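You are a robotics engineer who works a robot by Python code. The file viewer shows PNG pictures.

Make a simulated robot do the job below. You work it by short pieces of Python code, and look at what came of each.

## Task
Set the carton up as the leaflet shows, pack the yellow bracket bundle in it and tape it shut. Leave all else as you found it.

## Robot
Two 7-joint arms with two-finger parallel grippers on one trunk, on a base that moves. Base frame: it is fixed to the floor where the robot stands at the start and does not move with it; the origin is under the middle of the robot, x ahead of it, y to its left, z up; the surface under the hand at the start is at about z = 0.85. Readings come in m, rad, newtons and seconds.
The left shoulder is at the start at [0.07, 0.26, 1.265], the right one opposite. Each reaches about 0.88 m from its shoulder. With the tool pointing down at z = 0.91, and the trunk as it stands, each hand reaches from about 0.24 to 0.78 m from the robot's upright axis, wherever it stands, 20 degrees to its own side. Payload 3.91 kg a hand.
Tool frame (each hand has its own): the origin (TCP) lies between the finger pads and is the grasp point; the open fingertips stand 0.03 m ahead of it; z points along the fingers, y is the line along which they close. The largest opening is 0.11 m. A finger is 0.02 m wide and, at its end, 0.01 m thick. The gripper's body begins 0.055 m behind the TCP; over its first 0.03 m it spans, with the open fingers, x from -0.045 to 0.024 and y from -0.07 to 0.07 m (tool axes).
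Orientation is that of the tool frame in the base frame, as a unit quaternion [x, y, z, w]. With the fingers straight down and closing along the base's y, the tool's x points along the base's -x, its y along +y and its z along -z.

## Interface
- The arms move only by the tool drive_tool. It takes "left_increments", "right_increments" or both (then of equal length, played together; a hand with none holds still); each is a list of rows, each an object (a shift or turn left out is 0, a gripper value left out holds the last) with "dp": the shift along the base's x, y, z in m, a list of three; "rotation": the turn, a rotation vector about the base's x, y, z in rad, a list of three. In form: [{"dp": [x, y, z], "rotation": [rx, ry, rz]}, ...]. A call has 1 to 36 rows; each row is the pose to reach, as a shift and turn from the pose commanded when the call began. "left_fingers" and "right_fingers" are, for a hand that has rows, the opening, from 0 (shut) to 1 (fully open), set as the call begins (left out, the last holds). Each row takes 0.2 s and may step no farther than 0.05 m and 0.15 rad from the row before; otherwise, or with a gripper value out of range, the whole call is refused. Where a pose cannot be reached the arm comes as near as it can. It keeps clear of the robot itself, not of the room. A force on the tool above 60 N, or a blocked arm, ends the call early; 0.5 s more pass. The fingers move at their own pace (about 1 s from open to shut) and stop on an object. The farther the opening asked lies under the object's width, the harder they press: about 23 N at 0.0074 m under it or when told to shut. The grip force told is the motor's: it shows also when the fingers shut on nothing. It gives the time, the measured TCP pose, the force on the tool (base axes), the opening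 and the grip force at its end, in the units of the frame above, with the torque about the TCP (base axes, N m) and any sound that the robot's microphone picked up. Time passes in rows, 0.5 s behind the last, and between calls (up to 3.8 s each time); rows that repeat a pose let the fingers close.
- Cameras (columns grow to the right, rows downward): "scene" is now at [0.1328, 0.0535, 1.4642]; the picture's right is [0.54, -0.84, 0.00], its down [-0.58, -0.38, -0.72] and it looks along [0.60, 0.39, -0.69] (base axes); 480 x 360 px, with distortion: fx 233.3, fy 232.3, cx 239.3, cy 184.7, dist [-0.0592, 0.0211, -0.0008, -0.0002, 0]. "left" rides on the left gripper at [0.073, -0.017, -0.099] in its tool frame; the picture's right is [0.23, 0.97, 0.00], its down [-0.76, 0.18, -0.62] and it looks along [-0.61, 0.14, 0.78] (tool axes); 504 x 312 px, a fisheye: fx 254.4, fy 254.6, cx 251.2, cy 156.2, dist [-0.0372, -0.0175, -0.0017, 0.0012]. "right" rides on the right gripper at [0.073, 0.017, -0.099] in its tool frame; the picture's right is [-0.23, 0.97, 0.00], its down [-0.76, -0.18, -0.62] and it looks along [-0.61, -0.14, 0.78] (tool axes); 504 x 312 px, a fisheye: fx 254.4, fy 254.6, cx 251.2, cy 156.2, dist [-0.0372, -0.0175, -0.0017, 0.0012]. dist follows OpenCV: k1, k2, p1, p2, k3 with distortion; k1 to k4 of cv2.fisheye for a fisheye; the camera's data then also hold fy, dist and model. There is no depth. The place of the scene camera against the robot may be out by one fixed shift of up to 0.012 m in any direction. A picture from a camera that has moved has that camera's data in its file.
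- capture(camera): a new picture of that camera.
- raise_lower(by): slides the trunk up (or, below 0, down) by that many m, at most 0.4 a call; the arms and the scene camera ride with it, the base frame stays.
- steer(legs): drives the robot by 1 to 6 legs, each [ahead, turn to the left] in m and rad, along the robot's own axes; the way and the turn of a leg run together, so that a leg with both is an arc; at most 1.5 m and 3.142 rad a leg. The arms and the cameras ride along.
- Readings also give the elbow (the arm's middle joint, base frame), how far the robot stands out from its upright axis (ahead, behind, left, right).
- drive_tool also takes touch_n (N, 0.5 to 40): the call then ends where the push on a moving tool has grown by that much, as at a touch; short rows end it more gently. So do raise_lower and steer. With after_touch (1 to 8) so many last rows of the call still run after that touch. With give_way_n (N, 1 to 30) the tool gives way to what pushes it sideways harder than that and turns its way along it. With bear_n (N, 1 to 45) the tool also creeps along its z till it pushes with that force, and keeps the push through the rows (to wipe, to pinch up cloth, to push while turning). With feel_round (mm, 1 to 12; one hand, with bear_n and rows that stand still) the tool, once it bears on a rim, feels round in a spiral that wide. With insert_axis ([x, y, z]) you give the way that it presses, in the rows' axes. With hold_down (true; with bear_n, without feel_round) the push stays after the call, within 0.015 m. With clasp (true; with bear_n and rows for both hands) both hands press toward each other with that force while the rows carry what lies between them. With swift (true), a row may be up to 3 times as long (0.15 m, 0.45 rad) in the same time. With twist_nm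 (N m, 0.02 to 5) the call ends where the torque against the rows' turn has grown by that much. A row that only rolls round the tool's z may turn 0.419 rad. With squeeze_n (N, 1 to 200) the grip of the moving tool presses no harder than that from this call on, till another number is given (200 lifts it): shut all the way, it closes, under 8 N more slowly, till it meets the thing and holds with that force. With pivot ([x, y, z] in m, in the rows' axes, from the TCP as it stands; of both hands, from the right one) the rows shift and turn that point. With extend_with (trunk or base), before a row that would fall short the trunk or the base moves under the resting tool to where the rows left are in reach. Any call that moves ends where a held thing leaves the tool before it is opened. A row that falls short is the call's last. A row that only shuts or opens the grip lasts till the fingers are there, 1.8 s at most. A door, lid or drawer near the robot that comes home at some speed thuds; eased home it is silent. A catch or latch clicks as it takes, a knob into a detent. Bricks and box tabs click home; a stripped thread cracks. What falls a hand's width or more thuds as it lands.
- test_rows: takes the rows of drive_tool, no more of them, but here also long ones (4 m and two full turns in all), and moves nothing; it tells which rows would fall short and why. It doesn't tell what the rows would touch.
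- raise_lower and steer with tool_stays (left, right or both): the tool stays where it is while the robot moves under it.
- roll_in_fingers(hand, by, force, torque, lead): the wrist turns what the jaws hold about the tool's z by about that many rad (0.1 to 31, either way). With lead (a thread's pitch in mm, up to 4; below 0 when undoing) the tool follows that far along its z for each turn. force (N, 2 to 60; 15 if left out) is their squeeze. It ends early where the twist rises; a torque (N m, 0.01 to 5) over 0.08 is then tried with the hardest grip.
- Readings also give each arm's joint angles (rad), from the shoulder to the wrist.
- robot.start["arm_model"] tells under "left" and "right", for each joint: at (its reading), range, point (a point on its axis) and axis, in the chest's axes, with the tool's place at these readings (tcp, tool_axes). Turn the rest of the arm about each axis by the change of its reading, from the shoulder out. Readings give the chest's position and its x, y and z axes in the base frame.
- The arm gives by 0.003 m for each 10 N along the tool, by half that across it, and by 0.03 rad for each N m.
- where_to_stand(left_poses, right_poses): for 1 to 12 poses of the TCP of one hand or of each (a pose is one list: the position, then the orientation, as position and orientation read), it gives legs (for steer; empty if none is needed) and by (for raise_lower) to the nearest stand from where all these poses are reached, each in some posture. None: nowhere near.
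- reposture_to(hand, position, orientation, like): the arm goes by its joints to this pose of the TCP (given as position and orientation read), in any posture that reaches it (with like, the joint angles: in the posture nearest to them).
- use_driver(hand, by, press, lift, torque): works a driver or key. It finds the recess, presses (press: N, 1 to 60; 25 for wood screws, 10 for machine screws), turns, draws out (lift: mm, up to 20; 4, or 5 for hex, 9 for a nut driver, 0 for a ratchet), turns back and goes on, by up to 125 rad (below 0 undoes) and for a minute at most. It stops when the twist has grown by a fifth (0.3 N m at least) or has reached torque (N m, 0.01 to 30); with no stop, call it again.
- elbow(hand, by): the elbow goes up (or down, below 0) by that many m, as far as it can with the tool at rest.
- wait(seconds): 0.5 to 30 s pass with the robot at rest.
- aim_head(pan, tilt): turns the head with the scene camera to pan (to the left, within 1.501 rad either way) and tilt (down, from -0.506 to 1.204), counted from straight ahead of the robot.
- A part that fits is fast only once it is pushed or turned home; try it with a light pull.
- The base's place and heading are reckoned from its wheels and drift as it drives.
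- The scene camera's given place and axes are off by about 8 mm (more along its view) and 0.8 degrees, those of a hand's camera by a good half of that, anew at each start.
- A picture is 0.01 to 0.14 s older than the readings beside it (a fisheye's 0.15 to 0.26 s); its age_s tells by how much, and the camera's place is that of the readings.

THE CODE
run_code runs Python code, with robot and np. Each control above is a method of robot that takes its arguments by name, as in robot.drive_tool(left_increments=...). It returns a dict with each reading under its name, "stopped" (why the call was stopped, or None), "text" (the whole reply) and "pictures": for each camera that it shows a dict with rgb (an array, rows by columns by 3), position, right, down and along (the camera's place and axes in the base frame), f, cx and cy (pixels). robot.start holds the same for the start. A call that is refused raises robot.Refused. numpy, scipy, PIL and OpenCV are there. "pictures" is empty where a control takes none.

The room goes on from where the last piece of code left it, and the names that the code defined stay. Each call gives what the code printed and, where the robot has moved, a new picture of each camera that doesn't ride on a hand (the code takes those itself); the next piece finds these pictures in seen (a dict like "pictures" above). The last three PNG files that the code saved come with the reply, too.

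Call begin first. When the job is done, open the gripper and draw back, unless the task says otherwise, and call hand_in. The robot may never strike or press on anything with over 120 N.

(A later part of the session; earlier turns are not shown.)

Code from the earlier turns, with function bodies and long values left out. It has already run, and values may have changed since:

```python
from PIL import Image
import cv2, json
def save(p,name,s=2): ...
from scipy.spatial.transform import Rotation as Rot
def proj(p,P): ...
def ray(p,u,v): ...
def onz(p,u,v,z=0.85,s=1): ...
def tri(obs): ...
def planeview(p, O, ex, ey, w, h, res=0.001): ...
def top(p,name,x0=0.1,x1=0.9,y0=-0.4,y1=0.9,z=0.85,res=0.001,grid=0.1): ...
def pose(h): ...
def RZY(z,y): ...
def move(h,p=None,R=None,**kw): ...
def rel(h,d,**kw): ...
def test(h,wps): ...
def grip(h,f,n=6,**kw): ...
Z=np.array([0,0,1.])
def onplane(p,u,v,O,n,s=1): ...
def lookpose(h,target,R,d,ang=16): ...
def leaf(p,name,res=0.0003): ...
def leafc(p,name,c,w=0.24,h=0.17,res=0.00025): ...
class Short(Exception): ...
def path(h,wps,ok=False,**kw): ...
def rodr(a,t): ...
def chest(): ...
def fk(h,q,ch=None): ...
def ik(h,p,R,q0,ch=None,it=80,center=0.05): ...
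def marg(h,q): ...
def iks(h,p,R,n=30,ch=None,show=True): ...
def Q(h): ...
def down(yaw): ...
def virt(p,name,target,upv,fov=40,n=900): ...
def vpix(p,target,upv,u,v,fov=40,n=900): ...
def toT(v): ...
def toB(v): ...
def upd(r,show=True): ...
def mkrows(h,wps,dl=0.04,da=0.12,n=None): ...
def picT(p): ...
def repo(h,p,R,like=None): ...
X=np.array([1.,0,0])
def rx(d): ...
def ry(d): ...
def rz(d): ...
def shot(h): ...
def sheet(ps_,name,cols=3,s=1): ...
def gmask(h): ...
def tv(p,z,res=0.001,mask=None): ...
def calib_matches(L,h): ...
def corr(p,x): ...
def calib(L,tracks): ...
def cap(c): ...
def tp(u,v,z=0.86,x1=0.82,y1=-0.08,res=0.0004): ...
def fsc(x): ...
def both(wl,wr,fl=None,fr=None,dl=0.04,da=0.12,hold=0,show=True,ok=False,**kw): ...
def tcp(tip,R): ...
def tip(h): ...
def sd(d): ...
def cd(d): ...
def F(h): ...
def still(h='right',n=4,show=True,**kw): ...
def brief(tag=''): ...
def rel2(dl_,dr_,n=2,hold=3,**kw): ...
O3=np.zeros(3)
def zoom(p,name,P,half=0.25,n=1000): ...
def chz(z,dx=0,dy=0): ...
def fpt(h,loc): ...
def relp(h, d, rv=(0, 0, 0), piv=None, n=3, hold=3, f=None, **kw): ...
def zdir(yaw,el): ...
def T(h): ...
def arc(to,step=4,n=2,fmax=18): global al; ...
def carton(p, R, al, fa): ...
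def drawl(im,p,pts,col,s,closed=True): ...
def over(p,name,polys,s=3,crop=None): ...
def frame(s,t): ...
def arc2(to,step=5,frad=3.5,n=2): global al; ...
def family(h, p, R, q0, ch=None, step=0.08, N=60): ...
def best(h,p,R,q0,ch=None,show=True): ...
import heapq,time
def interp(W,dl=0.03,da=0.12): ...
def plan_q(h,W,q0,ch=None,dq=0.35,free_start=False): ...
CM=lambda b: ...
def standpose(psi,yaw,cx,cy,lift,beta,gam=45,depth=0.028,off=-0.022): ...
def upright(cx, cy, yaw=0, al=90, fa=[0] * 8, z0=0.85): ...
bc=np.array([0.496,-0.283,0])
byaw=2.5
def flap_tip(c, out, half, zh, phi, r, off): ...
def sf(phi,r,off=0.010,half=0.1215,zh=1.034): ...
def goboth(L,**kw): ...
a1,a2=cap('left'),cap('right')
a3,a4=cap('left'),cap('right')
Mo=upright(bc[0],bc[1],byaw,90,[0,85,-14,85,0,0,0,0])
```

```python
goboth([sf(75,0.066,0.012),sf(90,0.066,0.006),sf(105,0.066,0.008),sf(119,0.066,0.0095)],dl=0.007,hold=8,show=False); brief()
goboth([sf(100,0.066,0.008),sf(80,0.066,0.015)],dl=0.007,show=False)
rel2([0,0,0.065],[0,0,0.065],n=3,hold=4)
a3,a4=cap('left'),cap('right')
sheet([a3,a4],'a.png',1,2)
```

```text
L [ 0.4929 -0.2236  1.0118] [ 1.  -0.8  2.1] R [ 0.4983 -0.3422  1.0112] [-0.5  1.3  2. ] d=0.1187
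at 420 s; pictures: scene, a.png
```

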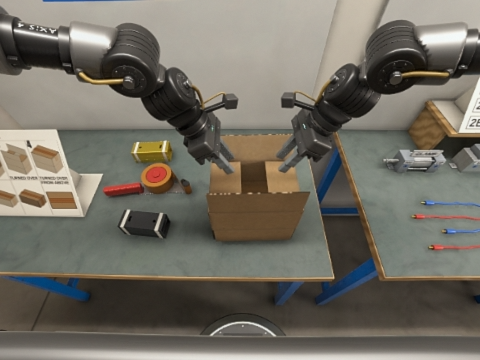

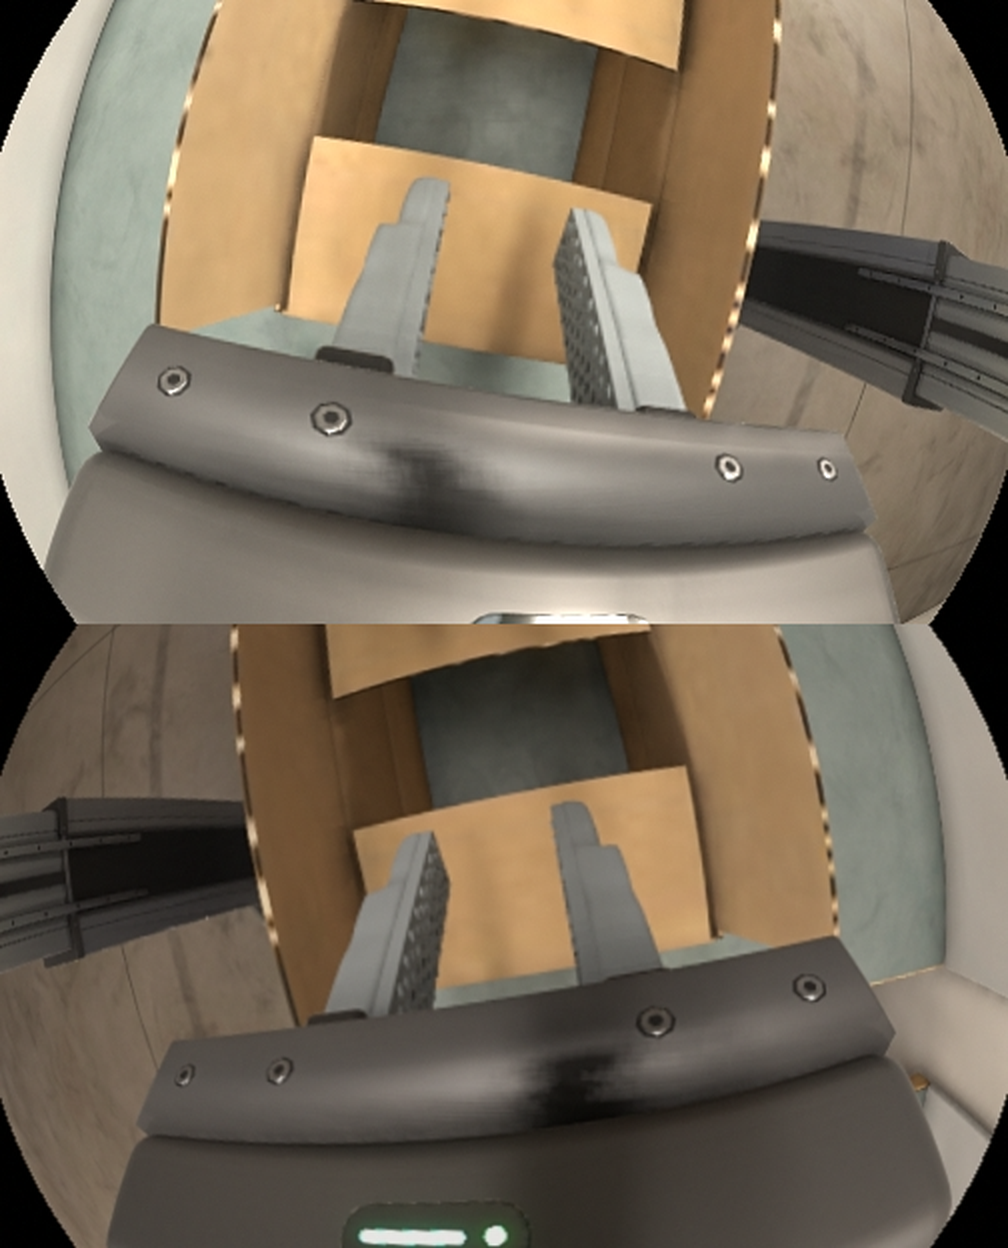

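```python
print(tri([(a3,651,204,2),(a4,333,698-624,2)])); print(tri([(a3,677,69,2),(a4,354,830-624,2)]))
both([([0.495,-0.15,1.24],None)],[([0.5,-0.48,1.22],None)],show=False)
G=[]
path('left',[([0.53,0.05,1.15],ry(-12)*down(-45)),([0.56,0.06,1.03],ry(-12)*down(0))],f=1,hold=3,show=False); G.append(cap('left'))
move('left',[0.56,0.17,1.0],ry(-12)*down(0),hold=3,show=False); G.append(cap('left'))
move('left',[0.58,-0.03,0.99],ry(-12)*down(0),hold=3,show=False); G.append(cap('left'))
def topg(p,name,z): top(p,name,0.54,0.74,-0.1,0.28,z=z,res=0.0003,grid=0.02)
topg(G[0],'a.png',0.902); topg(G[1],'b.png',0.89); topg(G[2],'c.png',0.902)
```

```text
(array([ 0.4164, -0.2509,  1.0425]), [0.0013, 0.0013])
(array([ 0.4208, -0.322 ,  1.046 ]), [0.0019, 0.0019])
at 429 s; pictures: scene, a.png, b.png, c.png
```

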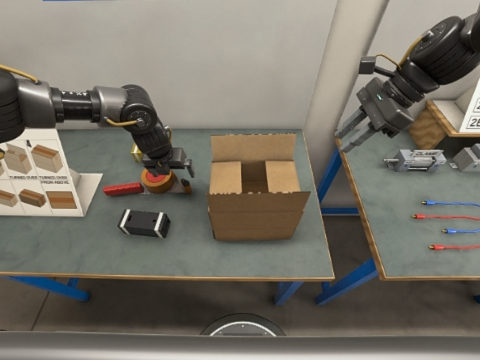

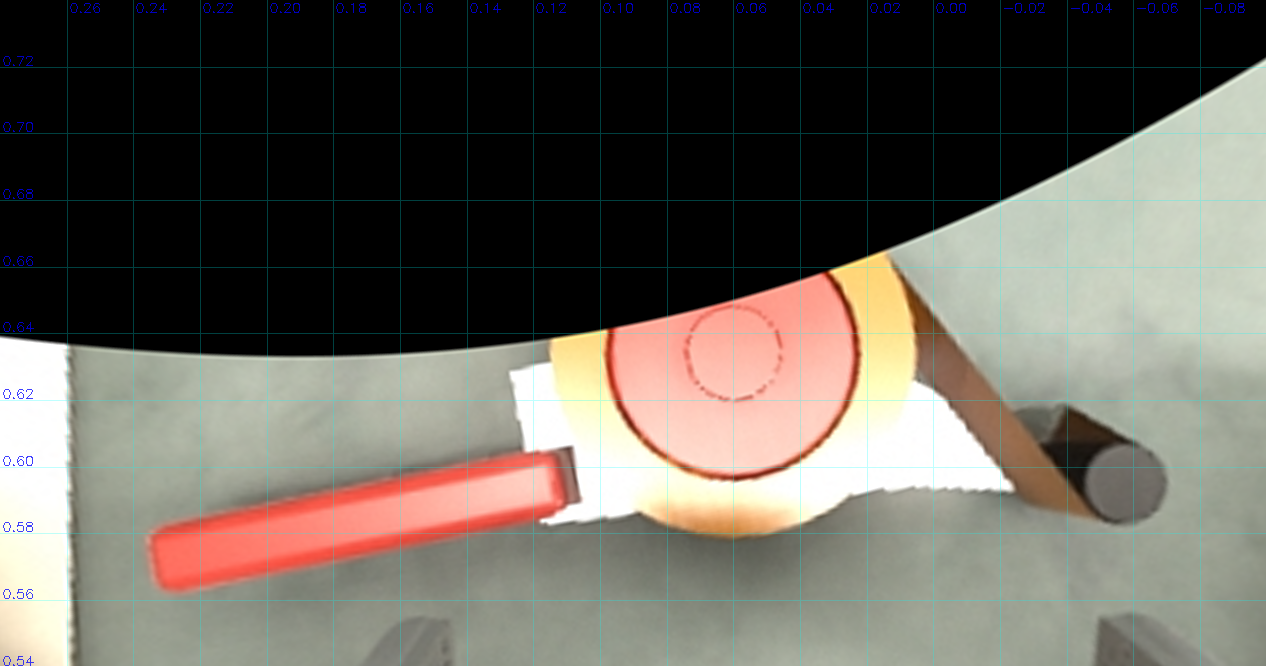

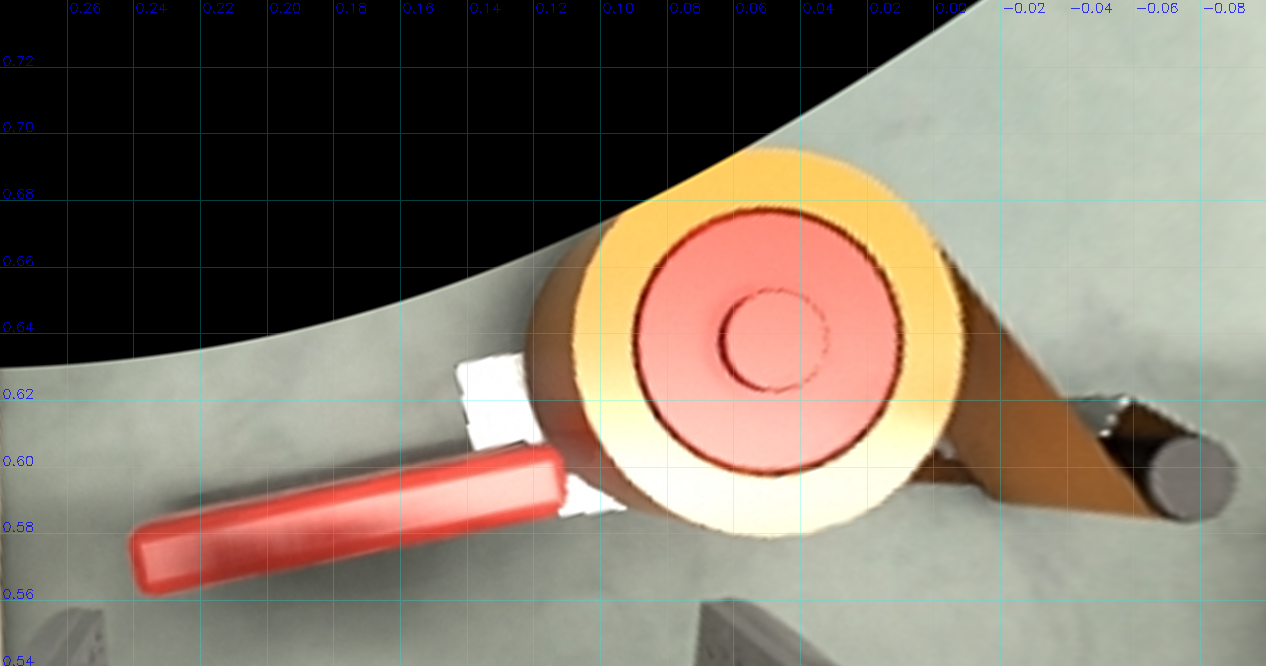

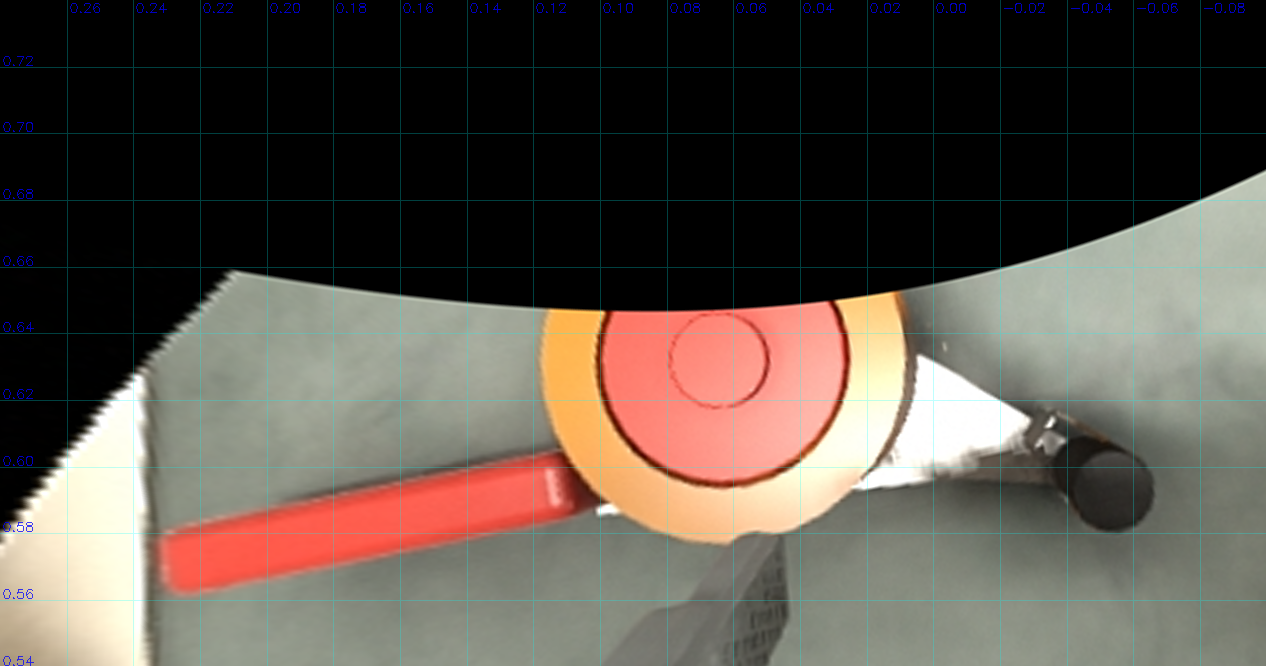

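```python
def gunpose(c,d,theta):
    u=Z*cd(theta)+d*sd(theta); b=-d*cd(theta)+Z*sd(theta)
    return np.array(c,float),Rot.from_matrix(np.stack([u,b,np.cross(u,b)],1))
def graspG(a,sy,ug):
    R=RZY([-sd(a),0,cd(a)],[0,sy,0]); return tcp(np.array([ug,0.035,0.0])+R.apply([0,0,1])*0.018/cd(a),R),R
def toolof(G_,g): return G_[0]+G_[1].apply(g[0]),G_[1]*g[1]
def stroke(cx,cy,yaw,zt):
    d=rz(yaw).apply(X); c=np.array([cx,cy,zt]); h=0.124
    return [gunpose(c-(h+0.012)*d-0.058*Z,d,-3),gunpose(c-h*d+0.012*Z,d,0),gunpose(c+0.012*Z,d,25),gunpose(c+h*d+0.012*Z,d,50),gunpose(c+(h+0.012)*d-0.07*Z,d,50),gunpose(c+(h+0.025)*d-0.075*Z,d,25)]
def holder(cx,cy,yaw,zt,off,tilt=42,sy=1):
    d=rz(yaw).apply(X); wn=np.cross(d,Z); R=RZY(-wn*sd(tilt)-Z*cd(tilt),sy*d)
    return tcp(np.array([cx,cy,zt+0.006])+off*wn,R),R
def chain(h,W,seeds,ch):
    bm=(-1,None)
    for s in seeds:
        q=np.array(s,float); m=9; qs=[]
        for p,R in W:
            q2,e,pts=ik(h,p,R,q,ch,it=35)
            if e>0.003 or (qs and np.abs(q2-q).max()>1.1): m=-1; break
            q=q2; m=min(m,marg(h,q)); qs.append(q)
        if m>bm[0]: bm=(m,qs)
    return bm
t0=time.time(); res=[]
for a,ug in((-30,0.2),(0,0.185),(30,0.19)):
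  for sy in(1,-1):
    g=graspG(a,sy,ug)
    for yaw in(-20,0,20,40,60):
      for cx in(0.47,0.54):
        for zt in(1.25,1.4):
            W=[toolof(G_,g) for G_ in stroke(cx,-0.31,yaw,1.043)]
            seeds=[[1.0,0.7,-1.5,2.0,0,0,j] for j in(-1.5,1.5)]+[[0.2,0.5,-0.7,2.0,0,0,j] for j in(-1.5,1.5)]
            m,qs=chain('left',W,seeds,chz(zt))
            if m>0.1: res.append((m,a,sy,yaw,cx,zt,qs))
print(time.time()-t0)
res.sort(key=lambda r:-r[0])
for r in res[:45]: print('%.2f'%r[0],r[1:6],np.round(r[6][0],2),np.round(r[6][4],2))
```

```text
16.08281636238098
0.44 (-30, -1, 40, 0.54, 1.4) [ 0.29  0.05 -1.28  1.75  0.45  0.21  0.13] [ 0.57  0.18 -0.6   1.12  0.13  0.34  1.41]
0.43 (-30, -1, 40, 0.47, 1.4) [ 0.15  0.06 -1.33  1.87  0.44  0.21 -0.03] [ 0.41  0.28 -0.67  1.44  0.23  0.2   1.41]
0.32 (-30, -1, 40, 0.54, 1.25) [ 0.48 -0.03 -1.27  2.07  0.5  -0.26  0.07] [ 0.69  0.28 -0.62  1.49  0.1  -0.08  1.51]
0.32 (-30, -1, 20, 0.47, 1.4) [ 0.26  0.31 -1.32  2.02  0.21  0.27  0.26] [ 0.65  0.14 -0.62  1.01 -0.19  0.51  1.41]
0.28 (30, 1, 40, 0.54, 1.4) [ 1.41 -0.12 -1.64  2.1  -1.15 -1.17 -0.59] [ 1.27  0.36 -1.5   0.69 -0.47  0.83 -1.28]
0.24 (-30, 1, 20, 0.54, 1.25) [ 0.65  0.27 -1.3   2.21  0.3  -0.15 -2.62] [ 1.03  0.24 -1.06  1.01  0.16  0.34 -1.2 ]
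0.24 (-30, -1, 20, 0.54, 1.25) [ 0.6   0.25 -1.23  2.21  0.23 -0.15  0.52] [ 0.91  0.13 -0.56  1.   -0.29  0.32  1.52]
0.23 (-30, 1, 20, 0.54, 1.4) [ 0.46  0.31 -1.39  1.89  0.34  0.31 -2.69] [ 0.98 -0.04 -0.84  0.27  0.03  0.9  -1.5 ]
0.23 (30, 1, 40, 0.54, 1.25) [ 2.11 -0.17 -1.67  2.18 -1.07 -0.73 -0.09] [ 1.47  0.47 -1.38  0.95 -0.65  0.69 -1.15]
0.23 (-30, -1, 20, 0.54, 1.4) [ 0.39  0.29 -1.28  1.89  0.23  0.32  0.42] [ 0.98 -0.04 -0.79  0.27 -0.05  0.91  1.57]
0.21 (-30, -1, 40, 0.47, 1.25) [ 0.28 -0.08 -1.32  2.2   0.49 -0.28 -0.17] [ 0.58  0.38 -0.69  1.78  0.21 -0.22  1.5 ]
0.21 (0, -1, 40, 0.54, 1.25) [ 0.5  -0.15 -1.18  2.27  0.54 -1.08 -0.12] [ 0.88  0.42 -0.55  1.4  -0.6   0.01  1.71]
0.17 (-30, -1, 60, 0.47, 1.4) [ 0.08 -0.22 -1.28  1.59  0.65  0.31 -0.22] [ 0.19  0.28 -0.67  1.73  0.59  0.04  1.16]
0.16 (-30, -1, 60, 0.54, 1.4) [ 0.24 -0.24 -1.22  1.46  0.67  0.28 -0.06] [ 0.35  0.23 -0.64  1.49  0.53  0.08  1.25]
0.16 (-30, 1, 20, 0.47, 1.4) [ 0.39  0.33 -1.52  2.02  0.43  0.25 -2.84] [ 0.76  0.24 -1.08  1.    0.31  0.5  -1.32]
0.15 (30, -1, 40, 0.54, 1.4) [ 1.19 -0.1  -1.42  2.09 -1.32 -1.22  2.39] [ 1.26  0.31 -1.35  0.58 -0.69  0.81  1.65]
0.11 (-30, 1, 40, 0.54, 1.4) [ 0.48  0.07 -1.56  1.72  0.77  0.14 -2.88] [ 0.7   0.28 -1.02  1.08  0.51  0.27 -1.4 ]
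0.11 (0, -1, 20, 0.54, 1.25) [ 0.96  0.33 -1.25  2.41 -0.19 -0.78  1.08] [ 1.3   0.2  -1.03  0.6  -0.62  0.73  1.66]
0.11 (0, 1, 20, 0.54, 1.25) [ 0.91  0.31 -1.18  2.41 -0.27 -0.78 -2.05] [ 1.31  0.25 -1.25  0.71 -0.32  0.76 -1.19]
at 429 s; pictures: none, as the robot has not moved
```

```python
gg=graspG(-27,-1,0.2)
for ztop,zt in((1.043,1.4),(1.043,1.36),(0.962,1.36),(0.962,1.3)):
    W=[toolof(G_,gg) for G_ in stroke(0.5,-0.32,35,ztop)]
    m,qs=chain('left',W,[[0.2,0.1,-1.2,1.8,0.4,0.2,0.1]],chz(zt)); print(ztop,zt,'m %.2f'%m)
    for q in qs[::2]: pts=fk('left',q,chz(zt))[2]; print('   ',np.round(q,2),np.round(pts[3],2),np.round(pts[4],2),np.round(pts[5],2))
    for sy in(1,-1):
        m,qs=chain('right',[holder(0.5,-0.32,35,ztop,o,42,sy) for o in(0,0.06)],[[1.5,0.6,-1.9,1.8,-0.8,0.2,j] for j in(-1.5,1.5)],chz(zt)); print('  holder',sy,'%.2f'%m,np.round(qs[0],2) if qs else None)
u0=np.array([-0.197,0.980,0]); b0=np.array([0.980,0.197,0])
G0=(np.array([0.5945,-0.056,0.877]),Rot.from_matrix(np.stack([u0,b0,np.cross(u0,b0)],1)))
p,R=toolof(G0,gg); print(p,R.as_matrix())
for zt in(1.4,1.33,1.26): print(zt); iks('left',p,R,n=12,ch=chz(zt))
```

```text
1.043 1.4 m 0.45
    [ 0.18  0.09 -1.23  1.89  0.29  0.13  0.06] [0.14 0.   1.03] [ 0.21 -0.22  1.07] [ 0.25 -0.28  1.09]
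    [ 0.45  0.26 -0.94  1.91  0.29 -0.09  0.89] [0.24 0.07 1.07] [ 0.36 -0.12  1.13] [ 0.41 -0.17  1.17]
    [ 0.55  0.22 -0.63  1.22  0.03  0.31  1.42] [0.28 0.06 1.09] [ 0.49 -0.03  1.07] [ 0.56 -0.06  1.07]
  holder 1 0.37 [ 1.56  0.37 -2.03  1.4  -0.72  0.71 -2.53]
  holder -1 0.43 [ 1.45  0.39 -1.78  1.35 -0.99  0.63  0.46]
1.043 1.36 m 0.37
    [ 0.21  0.07 -1.24  1.99  0.3   0.    0.05] [ 0.15 -0.    0.99] [ 0.22 -0.22  1.06] [ 0.25 -0.28  1.09]
    [ 0.52  0.26 -0.96  1.99  0.3  -0.21  0.92] [0.26 0.07 1.05] [ 0.37 -0.12  1.12] [ 0.41 -0.17  1.17]
    [ 0.57  0.25 -0.63  1.34  0.03  0.19  1.46] [0.28 0.08 1.06] [ 0.49 -0.02  1.06] [ 0.56 -0.06  1.07]
  holder 1 0.41 [ 1.63  0.4  -1.99  1.46 -0.76  0.72 -2.49]
  holder -1 0.42 [ 1.53  0.41 -1.78  1.42 -1.    0.65  0.53]
0.962 1.36 m 0.49
    [ 0.15  0.09 -1.22  1.78  0.28  0.26  0.07] [0.13 0.01 0.99] [ 0.21 -0.21  1.  ] [ 0.25 -0.28  1.01]
    [ 0.39  0.25 -0.93  1.82  0.28  0.04  0.88] [0.22 0.07 1.02] [ 0.36 -0.12  1.06] [ 0.41 -0.17  1.09]
    [ 0.54  0.17 -0.61  1.07  0.02  0.44  1.38] [0.28 0.05 1.05] [ 0.49 -0.03  1.  ] [ 0.56 -0.06  0.99]
  holder 1 0.33 [ 1.5   0.34 -2.07  1.33 -0.67  0.71 -2.57]
  holder -1 0.44 [ 1.38  0.36 -1.79  1.26 -0.99  0.61  0.38]
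0.962 1.3 m 0.41
    [ 0.19  0.08 -1.23  1.94  0.3   0.07  0.05] [0.14 0.   0.93] [ 0.21 -0.22  0.98] [ 0.25 -0.28  1.01]
    [ 0.48  0.26 -0.95  1.95  0.29 -0.14  0.9 ] [0.25 0.07 0.98] [ 0.36 -0.12  1.05] [ 0.41 -0.17  1.09]
    [ 0.56  0.23 -0.63  1.28  0.03  0.25  1.44] [0.28 0.07 1.  ] [ 0.49 -0.03  0.98] [ 0.56 -0.06  0.99]
  holder 1 0.39 [ 1.59  0.38 -2.01  1.43 -0.74  0.71 -2.51]
  holder -1 0.43 [ 1.49  0.4  -1.78  1.39 -1.    0.64  0.49]
[0.5903 0.1426 0.8857] [[ 0.1756 -0.9804 -0.0895]
 [-0.8735 -0.1971  0.4451]
 [-0.454  -0.     -0.891 ]]
1.4
[ 0.69  0.14 -0.45  0.72  0.77 -1.51  1.23] marg 0.50 elbow [0.32 0.04 1.13]
[ 1.13 -0.13  1.67  0.54  1.01  0.37 -0.23] marg 0.27 elbow [ 0.4  -0.02  1.24]
[ 1.22  0.1  -2.54  0.44 -1.08  0.32 -2.32] marg 0.03 elbow [0.41 0.02 1.25]
1.33
[ 0.68  0.3  -0.59  1.07  0.62 -1.83  1.41] marg 0.17 elbow [0.31 0.1  1.06]
[ 1.22 -0.28  1.56  0.9   1.1   0.23 -0.4 ] marg 0.12 elbow [ 0.41 -0.07  1.2 ]
[ 1.34  0.29 -2.03  0.72 -1.36 -0.13 -2.43] marg 0.11 elbow [0.42 0.09 1.23]
1.26
[ 1.55  0.34 -2.2   1.   -1.38  0.01 -2.26] marg 0.08 elbow [0.42 0.11 1.23]
[ 1.37 -0.36  1.67  1.13  1.07  0.3  -0.61] marg 0.04 elbow [ 0.42 -0.1   1.19]
at 429 s; pictures: none, as the robot has not moved
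```

```python
move('left',[0.5,-0.02,1.2],down(40),show=False)
Pp=np.array([0.4105,-0.2867,1.114])
path('left',[(Pp+[0,0,0.09],down(92.5))],f=0.35,show=False,hold=2)
a1=cap('left')
move('left',Pp,down(92.5),dl=0.012,hold=2)
grip('left',0,n=5); print(Q('left'))
a2=cap('left'); sheet([a1,a2],'a.png',2,1.5)
c0=np.array([0.496,-0.283,0]); c1=np.array([0.50,-0.32,0])
Wt=[]
for t in np.linspace(0,1,7): Wt.append((c0+(c1-c0)*t+rz(-57.5*t).apply(Pp-c0)+[0,0,0.004],down(92.5-57.5*t)))
test('left',Wt)
```

```text
t=436.8 stop=None
 l p=[ 0.4101 -0.2867  1.1143] F=[ 0.3 -0.1 -0.1] T=[0.01 0.01 0.03] op=0.0383 gf=0.0
 r p=[ 0.5002 -0.4792  1.2197] F=[-0.5 -0.1 -0.3] T=[-0.03  0.01  0.01] op=0.0331 gf=0.1
t=438.4 stop=None
 l p=[ 0.4101 -0.2876  1.1145] F=[-1.2 -0.5  0.3] T=[-0.   -0.03 -0.02] op=0.0028 gf=23.2
 r p=[ 0.5    -0.4792  1.2197] F=[-0.  -0.1  0.5] T=[ 0.01 -0.02 -0.01] op=0.0331 gf=0.0
[ 1.838 -0.103 -1.892  1.826 -1.168  0.176  1.951]
every row is in reach
at 438 s; pictures: scene, a.png
```

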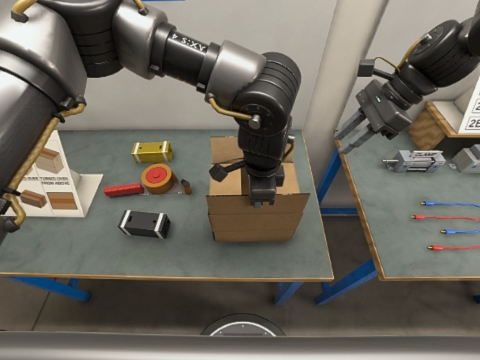

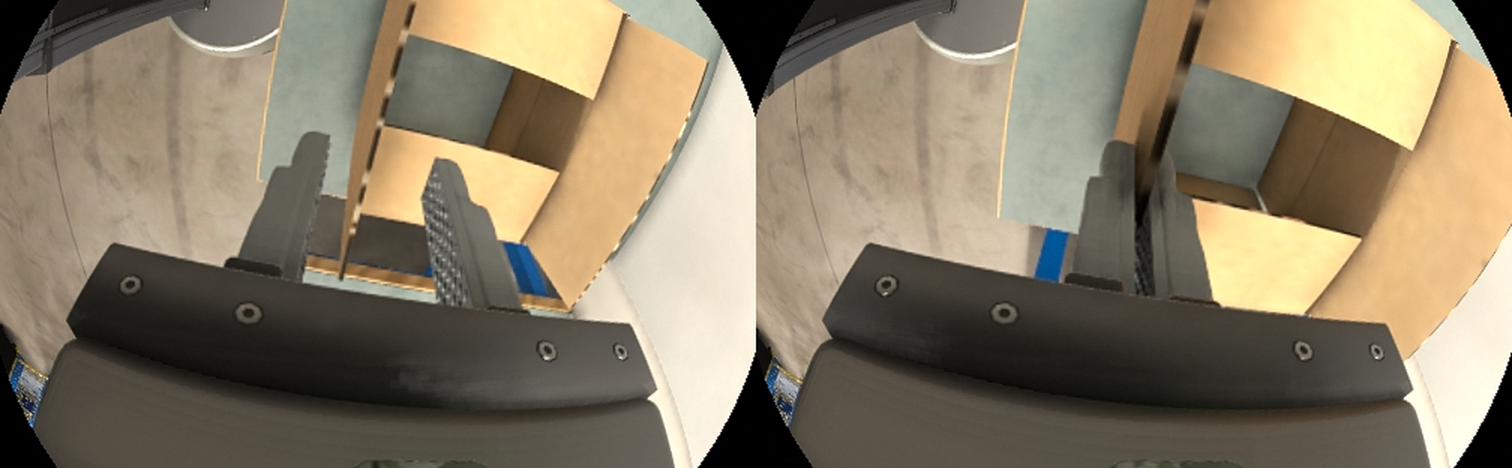

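```python
path('left',Wt,dl=0.01,da=0.05,hold=2)
rel2([0,0,-0.004],O3); brief()
relp('left',[0,0,0],f=0.6,n=1,hold=5)
rel('left',[0,0,0.09],show=False)
byaw=-55; bc=np.array([0.5,-0.32,0])
d=rz(35).apply(X); wn=np.cross(d,Z)
RLf=RZY(wn*sd(28)-Z*cd(28),-d); RRf=RZY(-wn*sd(28)-Z*cd(28),d)
print(RLf.as_matrix()[:,0],RRf.as_matrix()[:,0],Q('left'),Q('right'))
move('right',[0.55,-0.55,1.25],RRf,show=False)
move('left',bc+[0,0,1.28]-0.02*wn,RLf,hold=3,f=1); print(Q('left'),Q('right'))
pl=cap('left'); over(pl,'a.png',upright(0.5,-0.32,byaw,90,[0,86,-14,86,0,0,0,0]),3)
def topb(p,name,z,c=None,res=0.0003,hw=0.16,hh=0.12,show=True):
    # top view in box axes: picture right = +d, picture up = -wn (left of travel); grid every 2 cm
    c=bc if c is None else c; O=np.array([c[0],c[1],z])-hw*d-hh*wn
    im=planeview(p,O,d,wn,2*hw,2*hh,res).copy(); ov=im.copy()
    for x in np.arange(-hw,hw,0.02):
        k=int(round((x+hw)/res)); cv2.line(ov,(k,0),(k,im.shape[0]),(0,255,255),1); cv2.putText(im,'%.2f'%x,(k+2,12),0,0.4,(0,0,255),1)
    for y in np.arange(-hh,hh,0.02):
        k=int(round((y+hh)/res)); cv2.line(ov,(0,k),(im.shape[1],k),(0,255,255),1); cv2.putText(im,'%.2f'%y,(2,k-2),0,0.4,(0,0,255),1)
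    im=cv2.addWeighted(im,0.8,ov,0.2,0)
    if name: Image.fromarray(im).save(name)
    return im
topb(pl,'b.png',1.037)
```

```text
t=443.9 stop=None
 l p=[ 0.4524 -0.2491  1.1173] F=[ 0.4 -0.1 -0.8] T=[ 0.09 -0.07  0.06] op=0.0028 gf=23.3
 r p=[ 0.501  -0.4785  1.2207] F=[ 0.8 -0.8 -0.8] T=[-0.01  0.01 -0.01] op=0.0331 gf=0.1
 L [ 0.4513 -0.2495  1.0844] [-0.3  0.   0.7] R [ 0.5001 -0.4645  1.1942] [ 0.4 -0.2 -0.5] d=0.2463
[ 0.5064 -0.7233  0.4695] [-0.5064  0.7233  0.4695] [ 2.077  0.007 -1.93   1.808 -1.103  0.412  0.84 ] [ 1.993  0.819 -1.929  1.92  -0.965  0.473 -1.941]
t=453.3 stop=None
 l p=[ 0.4873 -0.3031  1.2808] F=[-0.3  1.1 -0.2] T=[ 0.   -0.02 -0.04] op=0.1097 gf=0.1
 r p=[ 0.5484 -0.5511  1.2487] F=[ 0.2 -0.1  0. ] T=[-0.01  0.02  0.04] op=0.0331 gf=0.1
[ 2.222  0.12  -1.955  1.918 -0.742  0.126 -0.639] [ 2.112  0.586 -2.265  1.391 -1.166  0.983 -2.934]
at 453 s; pictures: scene, a.png, b.png
```

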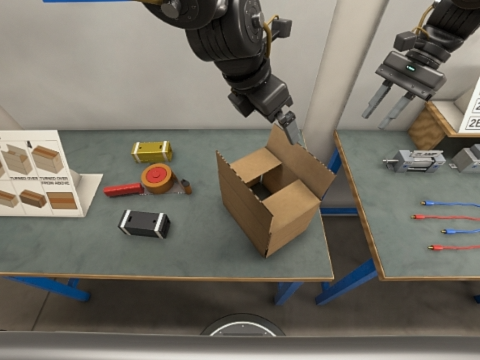

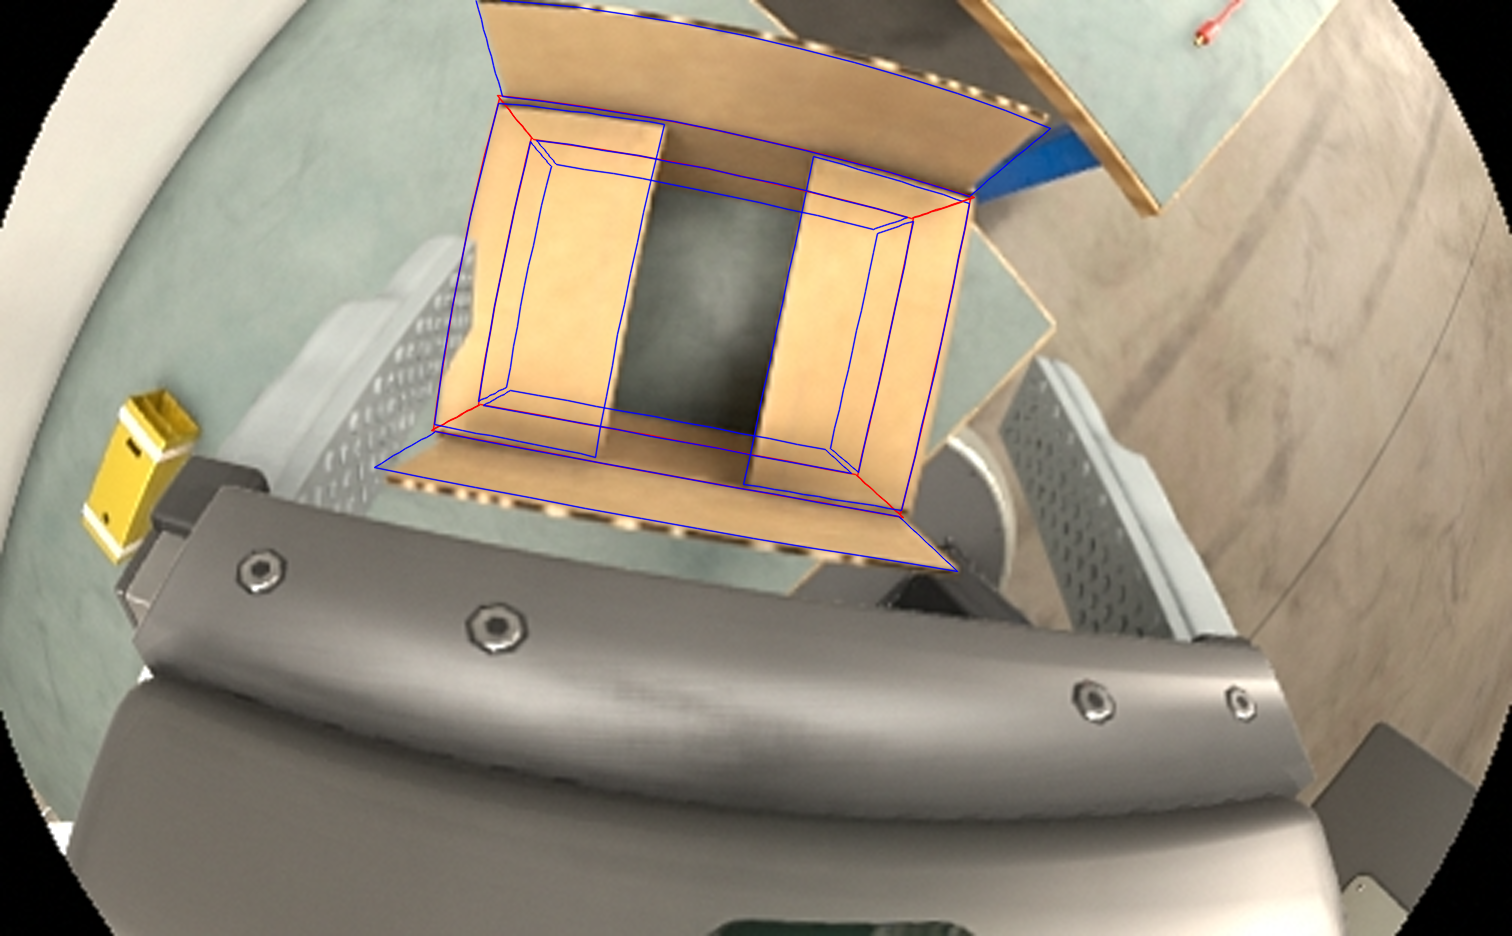

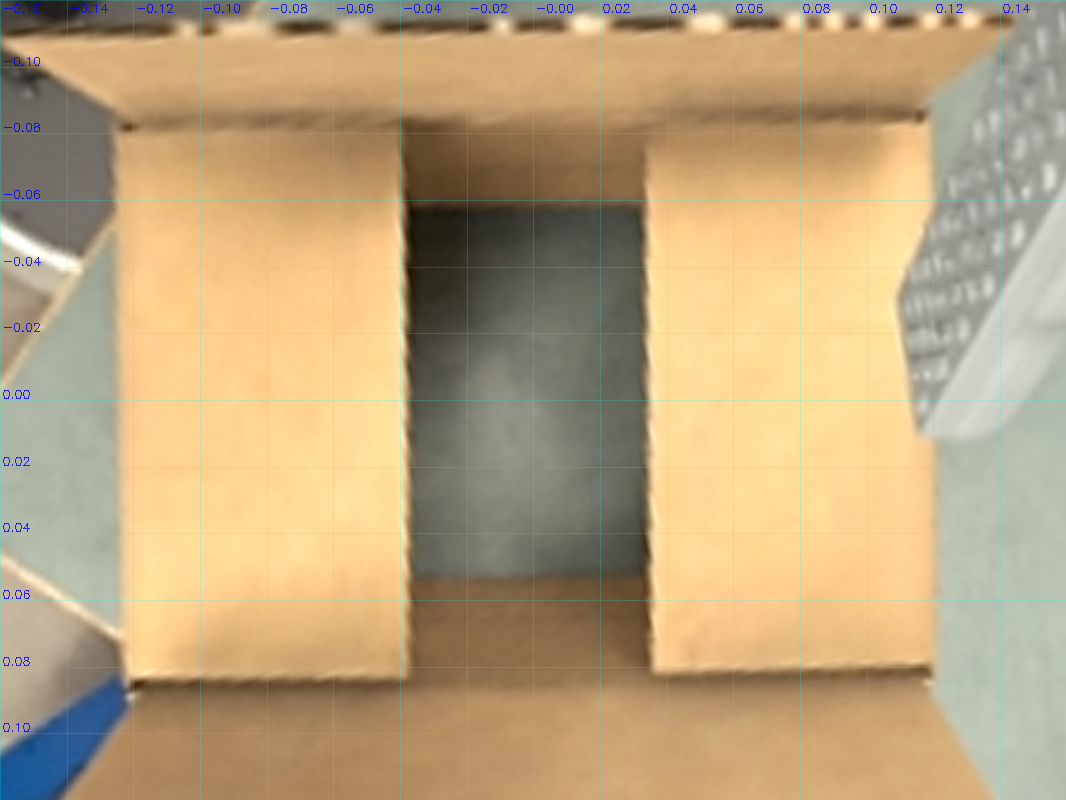

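```python
bc=bc-0.002*d; d=rz(35.9).apply(X); wn=np.cross(d,Z); byaw=35.9-90
RLf=RZY(wn*sd(45)-Z*cd(45),-d); RRf=RZY(-wn*sd(45)-Z*cd(45),d)
def lf(pl_,pr_,r,off=None,zh=1.039,half=0.0845):
    o=lambda ph: (0.002+0.0095*abs(sd(ph-45))) if off is None else off
    return (tcp(flap_tip(bc,-wn,half,zh,pl_,r,o(pl_)),RLf),RLf),(tcp(flap_tip(bc,wn,half,zh,pr_,r,o(pr_)),RRf),RRf)
a,b=lf(0,-14,0.068,0.035)
pre=((a[0]+[0,0,0.1],a[1]),(b[0]+[0,0,0.08],b[1]))
best('right',*b,Q('right')); best('left',*a,Q('left'))
goboth([pre,(a,b),lf(30,25,0.066),lf(60,60,0.062),lf(90,90,0.058)],dry=True)
```

```text
best [ 1.73  0.36 -2.32  1.05 -0.7   1.22 -2.73] m 0.25 elb z 1.41 range 1.43..1.40
  best [ 1.94  0.34 -2.43  2.41 -0.11 -0.76 -1.07] m 0.11 elb z 1.48 range 1.50..1.23
every row is in reach
at 453 s; pictures: scene
```

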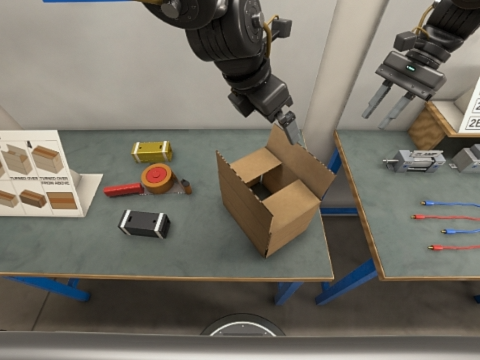

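```python
goboth([pre,(a,b)],fl=0.75,fr=0.75,show=False)
for pl_,pr_,r in((0,-14,0.068),(15,3,0.068),(30,23,0.067),(45,43,0.065),(60,60,0.062),(75,75,0.06)):
    goboth([lf(pl_,pr_,r)],dl=0.007,hold=3,show=False); brief(str(pl_))
sheet([cap('left'),cap('right')],'a.png',2,1.5)
```

```text
0 L [ 0.4442 -0.2463  1.1061] [ 0.2 -0.4  0.2] R [ 0.5631 -0.4127  1.1017] [ 0.3  0.6 -0.4] d=0.2046
15 L [ 0.4556 -0.262   1.1084] [-2.6  2.9 -1.3] R [ 0.5516 -0.3921  1.1089] [ 1.9 -3.  -0.6] d=0.1617
30 L [ 0.4657 -0.2758  1.0999] [-3.3  3.2  2.9] R [ 0.5353 -0.3744  1.1035] [ 3.4 -4.2 -0.3] d=0.1207
45 L [ 0.4728 -0.2892  1.0862] [-3.3  4.6  2. ] R [ 0.5225 -0.3545  1.0878] [ 3.4 -4.9  0.5] d=0.0821
60 L [ 0.4792 -0.298   1.0763] [-4.7  0.7  6.2] R [ 0.5163 -0.3462  1.0766] [ 3.7 -0.6  4.8] d=0.0608
75 L [ 0.4823 -0.298   1.0624] [-0.7 -2.3  6.9] R [ 0.5148 -0.343   1.0612] [-1.4  1.1  6.4] d=0.0555
at 465 s; pictures: scene, a.png
```

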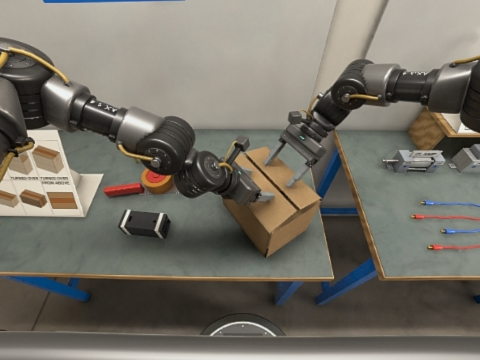

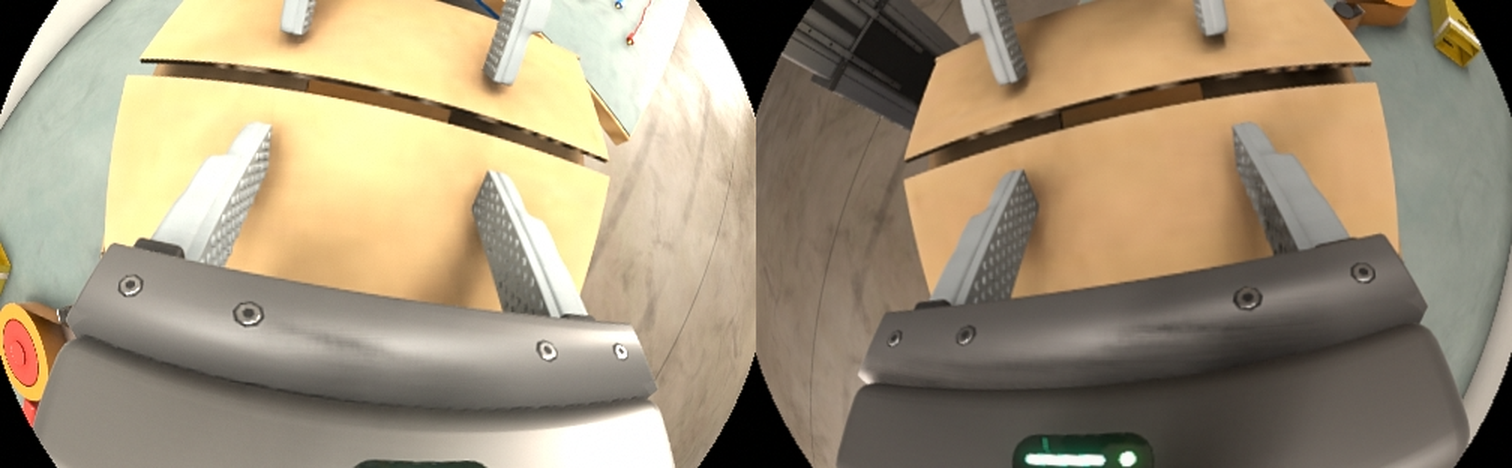

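```python
for i in range(9):
    dl_=[0,0,-0.0025 if F('left')[2]<9 else 0]; dr_=[0,0,-0.0025 if F('right')[2]<9 else 0]
    if dl_[2]==0 and dr_[2]==0: break
    rel2(dl_,dr_,n=1); brief()
a1,a2=cap('left'),cap('right')
sheet([a1,a2],'a.png',1,2)
ps=cap('scene'); zoom(ps,'b.png',bc+[0,0,1.0],0.2)
```

```text
L [ 0.483  -0.2984  1.0599] [ 0.5 -3.1  6. ] R [ 0.5145 -0.3427  1.0591] [-2.   2.4  6.1] d=0.0544
 L [ 0.4828 -0.2983  1.0561] [-0.3 -3.6  6.2] R [ 0.515  -0.3434  1.0556] [-1.8  1.8  6.1] d=0.0555
 L [ 0.4827 -0.2977  1.0539] [ 0.6 -2.8  5.5] R [ 0.5146 -0.3423  1.0532] [-1.1  1.5  5.4] d=0.0549
 L [ 0.4833 -0.2983  1.051 ] [ 0.3 -2.4  5.2] R [ 0.5136 -0.343   1.0504] [-1.3  1.   4.3] d=0.0539
 L [ 0.4834 -0.2975  1.0484] [-0.4 -2.7  5.6] R [ 0.5153 -0.3436  1.0475] [-1.6  2.3  4.7] d=0.0561
 L [ 0.483  -0.2973  1.0478] [ 0.9 -3.4  5. ] R [ 0.514  -0.3427  1.0458] [-1.2  2.6  5.2] d=0.0551
 L [ 0.4828 -0.2965  1.0444] [ 1.1 -0.7  7.6] R [ 0.5143 -0.3433  1.0453] [ 0.5  0.7 10.1] d=0.0564
 L [ 0.4831 -0.2955  1.0456] [ 0.5  0.2 15.4] R [ 0.5143 -0.3433  1.0453] [1.  0.9 9.8] d=0.0570
at 472 s; pictures: scene, a.png, b.png
```

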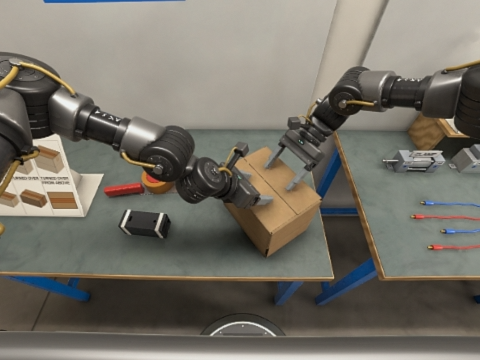

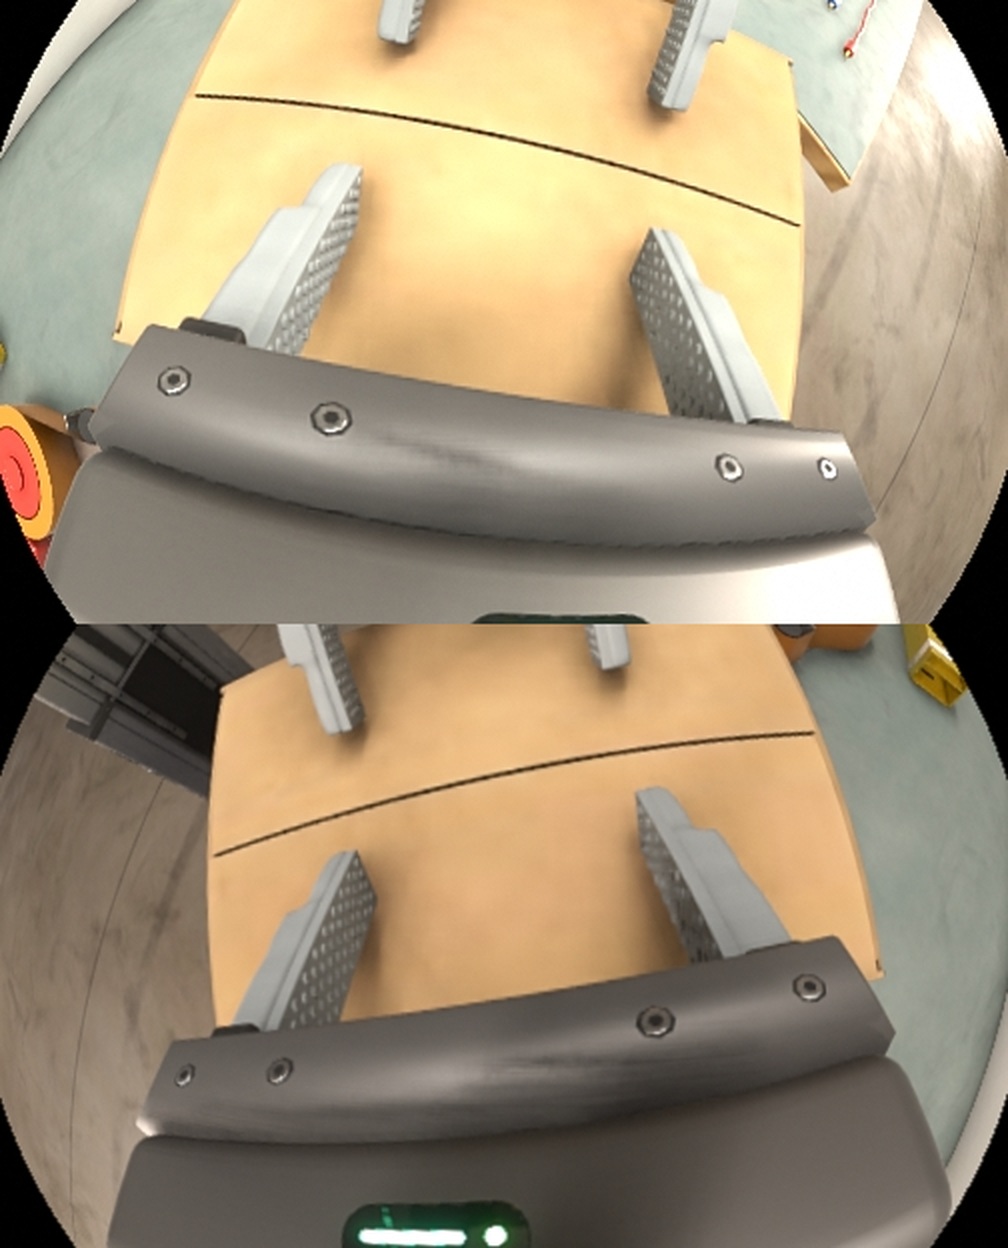

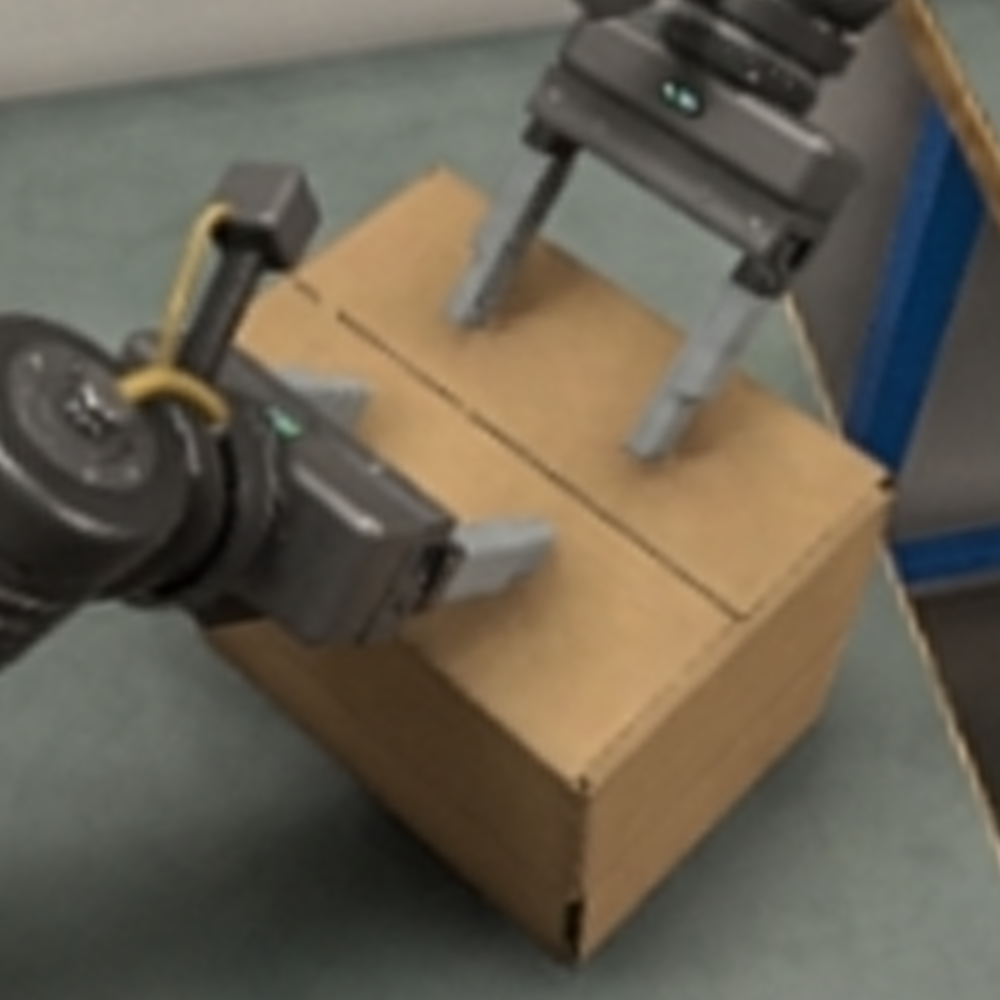

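```python
im=topb(a1,None,1.039); im2=topb(a2,None,1.039); Image.fromarray(np.vstack([im[200:600],im2[200:600]])).save('c.png')
rel2([0,0,0.0025],[0,0,0.001],n=1); brief()
upd(robot.wait(seconds=8),False)
rel2([0,0,0.025],[0,0,0.025],n=6); brief()
rel2([0,0,0.02]-0.008*wn,[0,0,0.02]+0.008*wn,n=4); brief()
rel2([0,0,0.05],[0,0,0.05],n=3); brief()
a1,a2=cap('left'),cap('right')
sheet([a1,a2],'a.png',1,2)
for sy in(1,-1):
    R=RZY(-Z,sy*wn); print(sy,R.as_matrix()[:,0]); best('right',bc+0.02*d+[0,0,1.07],R,Q('right'))
```

```text
L [ 0.4833 -0.2955  1.0457] [-0.6  0.4  8. ] R [ 0.5145 -0.3428  1.0456] [ 0.  -0.9  9.3] d=0.0567
 L [ 0.4838 -0.2953  1.0659] [ 0.6  0.1 -0.5] R [ 0.5172 -0.3446  1.0648] [-0.3 -0.5 -0.4] d=0.0596
 L [ 0.4798 -0.2889  1.0866] [-0.3  0.  -0.4] R [ 0.5212 -0.3505  1.0853] [-0.1  0.7 -0.3] d=0.0742
 L [ 0.4801 -0.2898  1.1343] [-0.3 -0.7  0.2] R [ 0.5214 -0.3509  1.1365] [ 0.1  0.5 -0.1] d=0.0738
1 [ 0.81    0.5864 -0.    ]
  best [ 1.81  0.04 -2.12  1.6  -1.02  0.22 -0.63] m 0.44 elb z 1.45 range 1.51..1.38
-1 [-0.81   -0.5864  0.    ]
  none
at 486 s; pictures: scene, c.png, a.png
```

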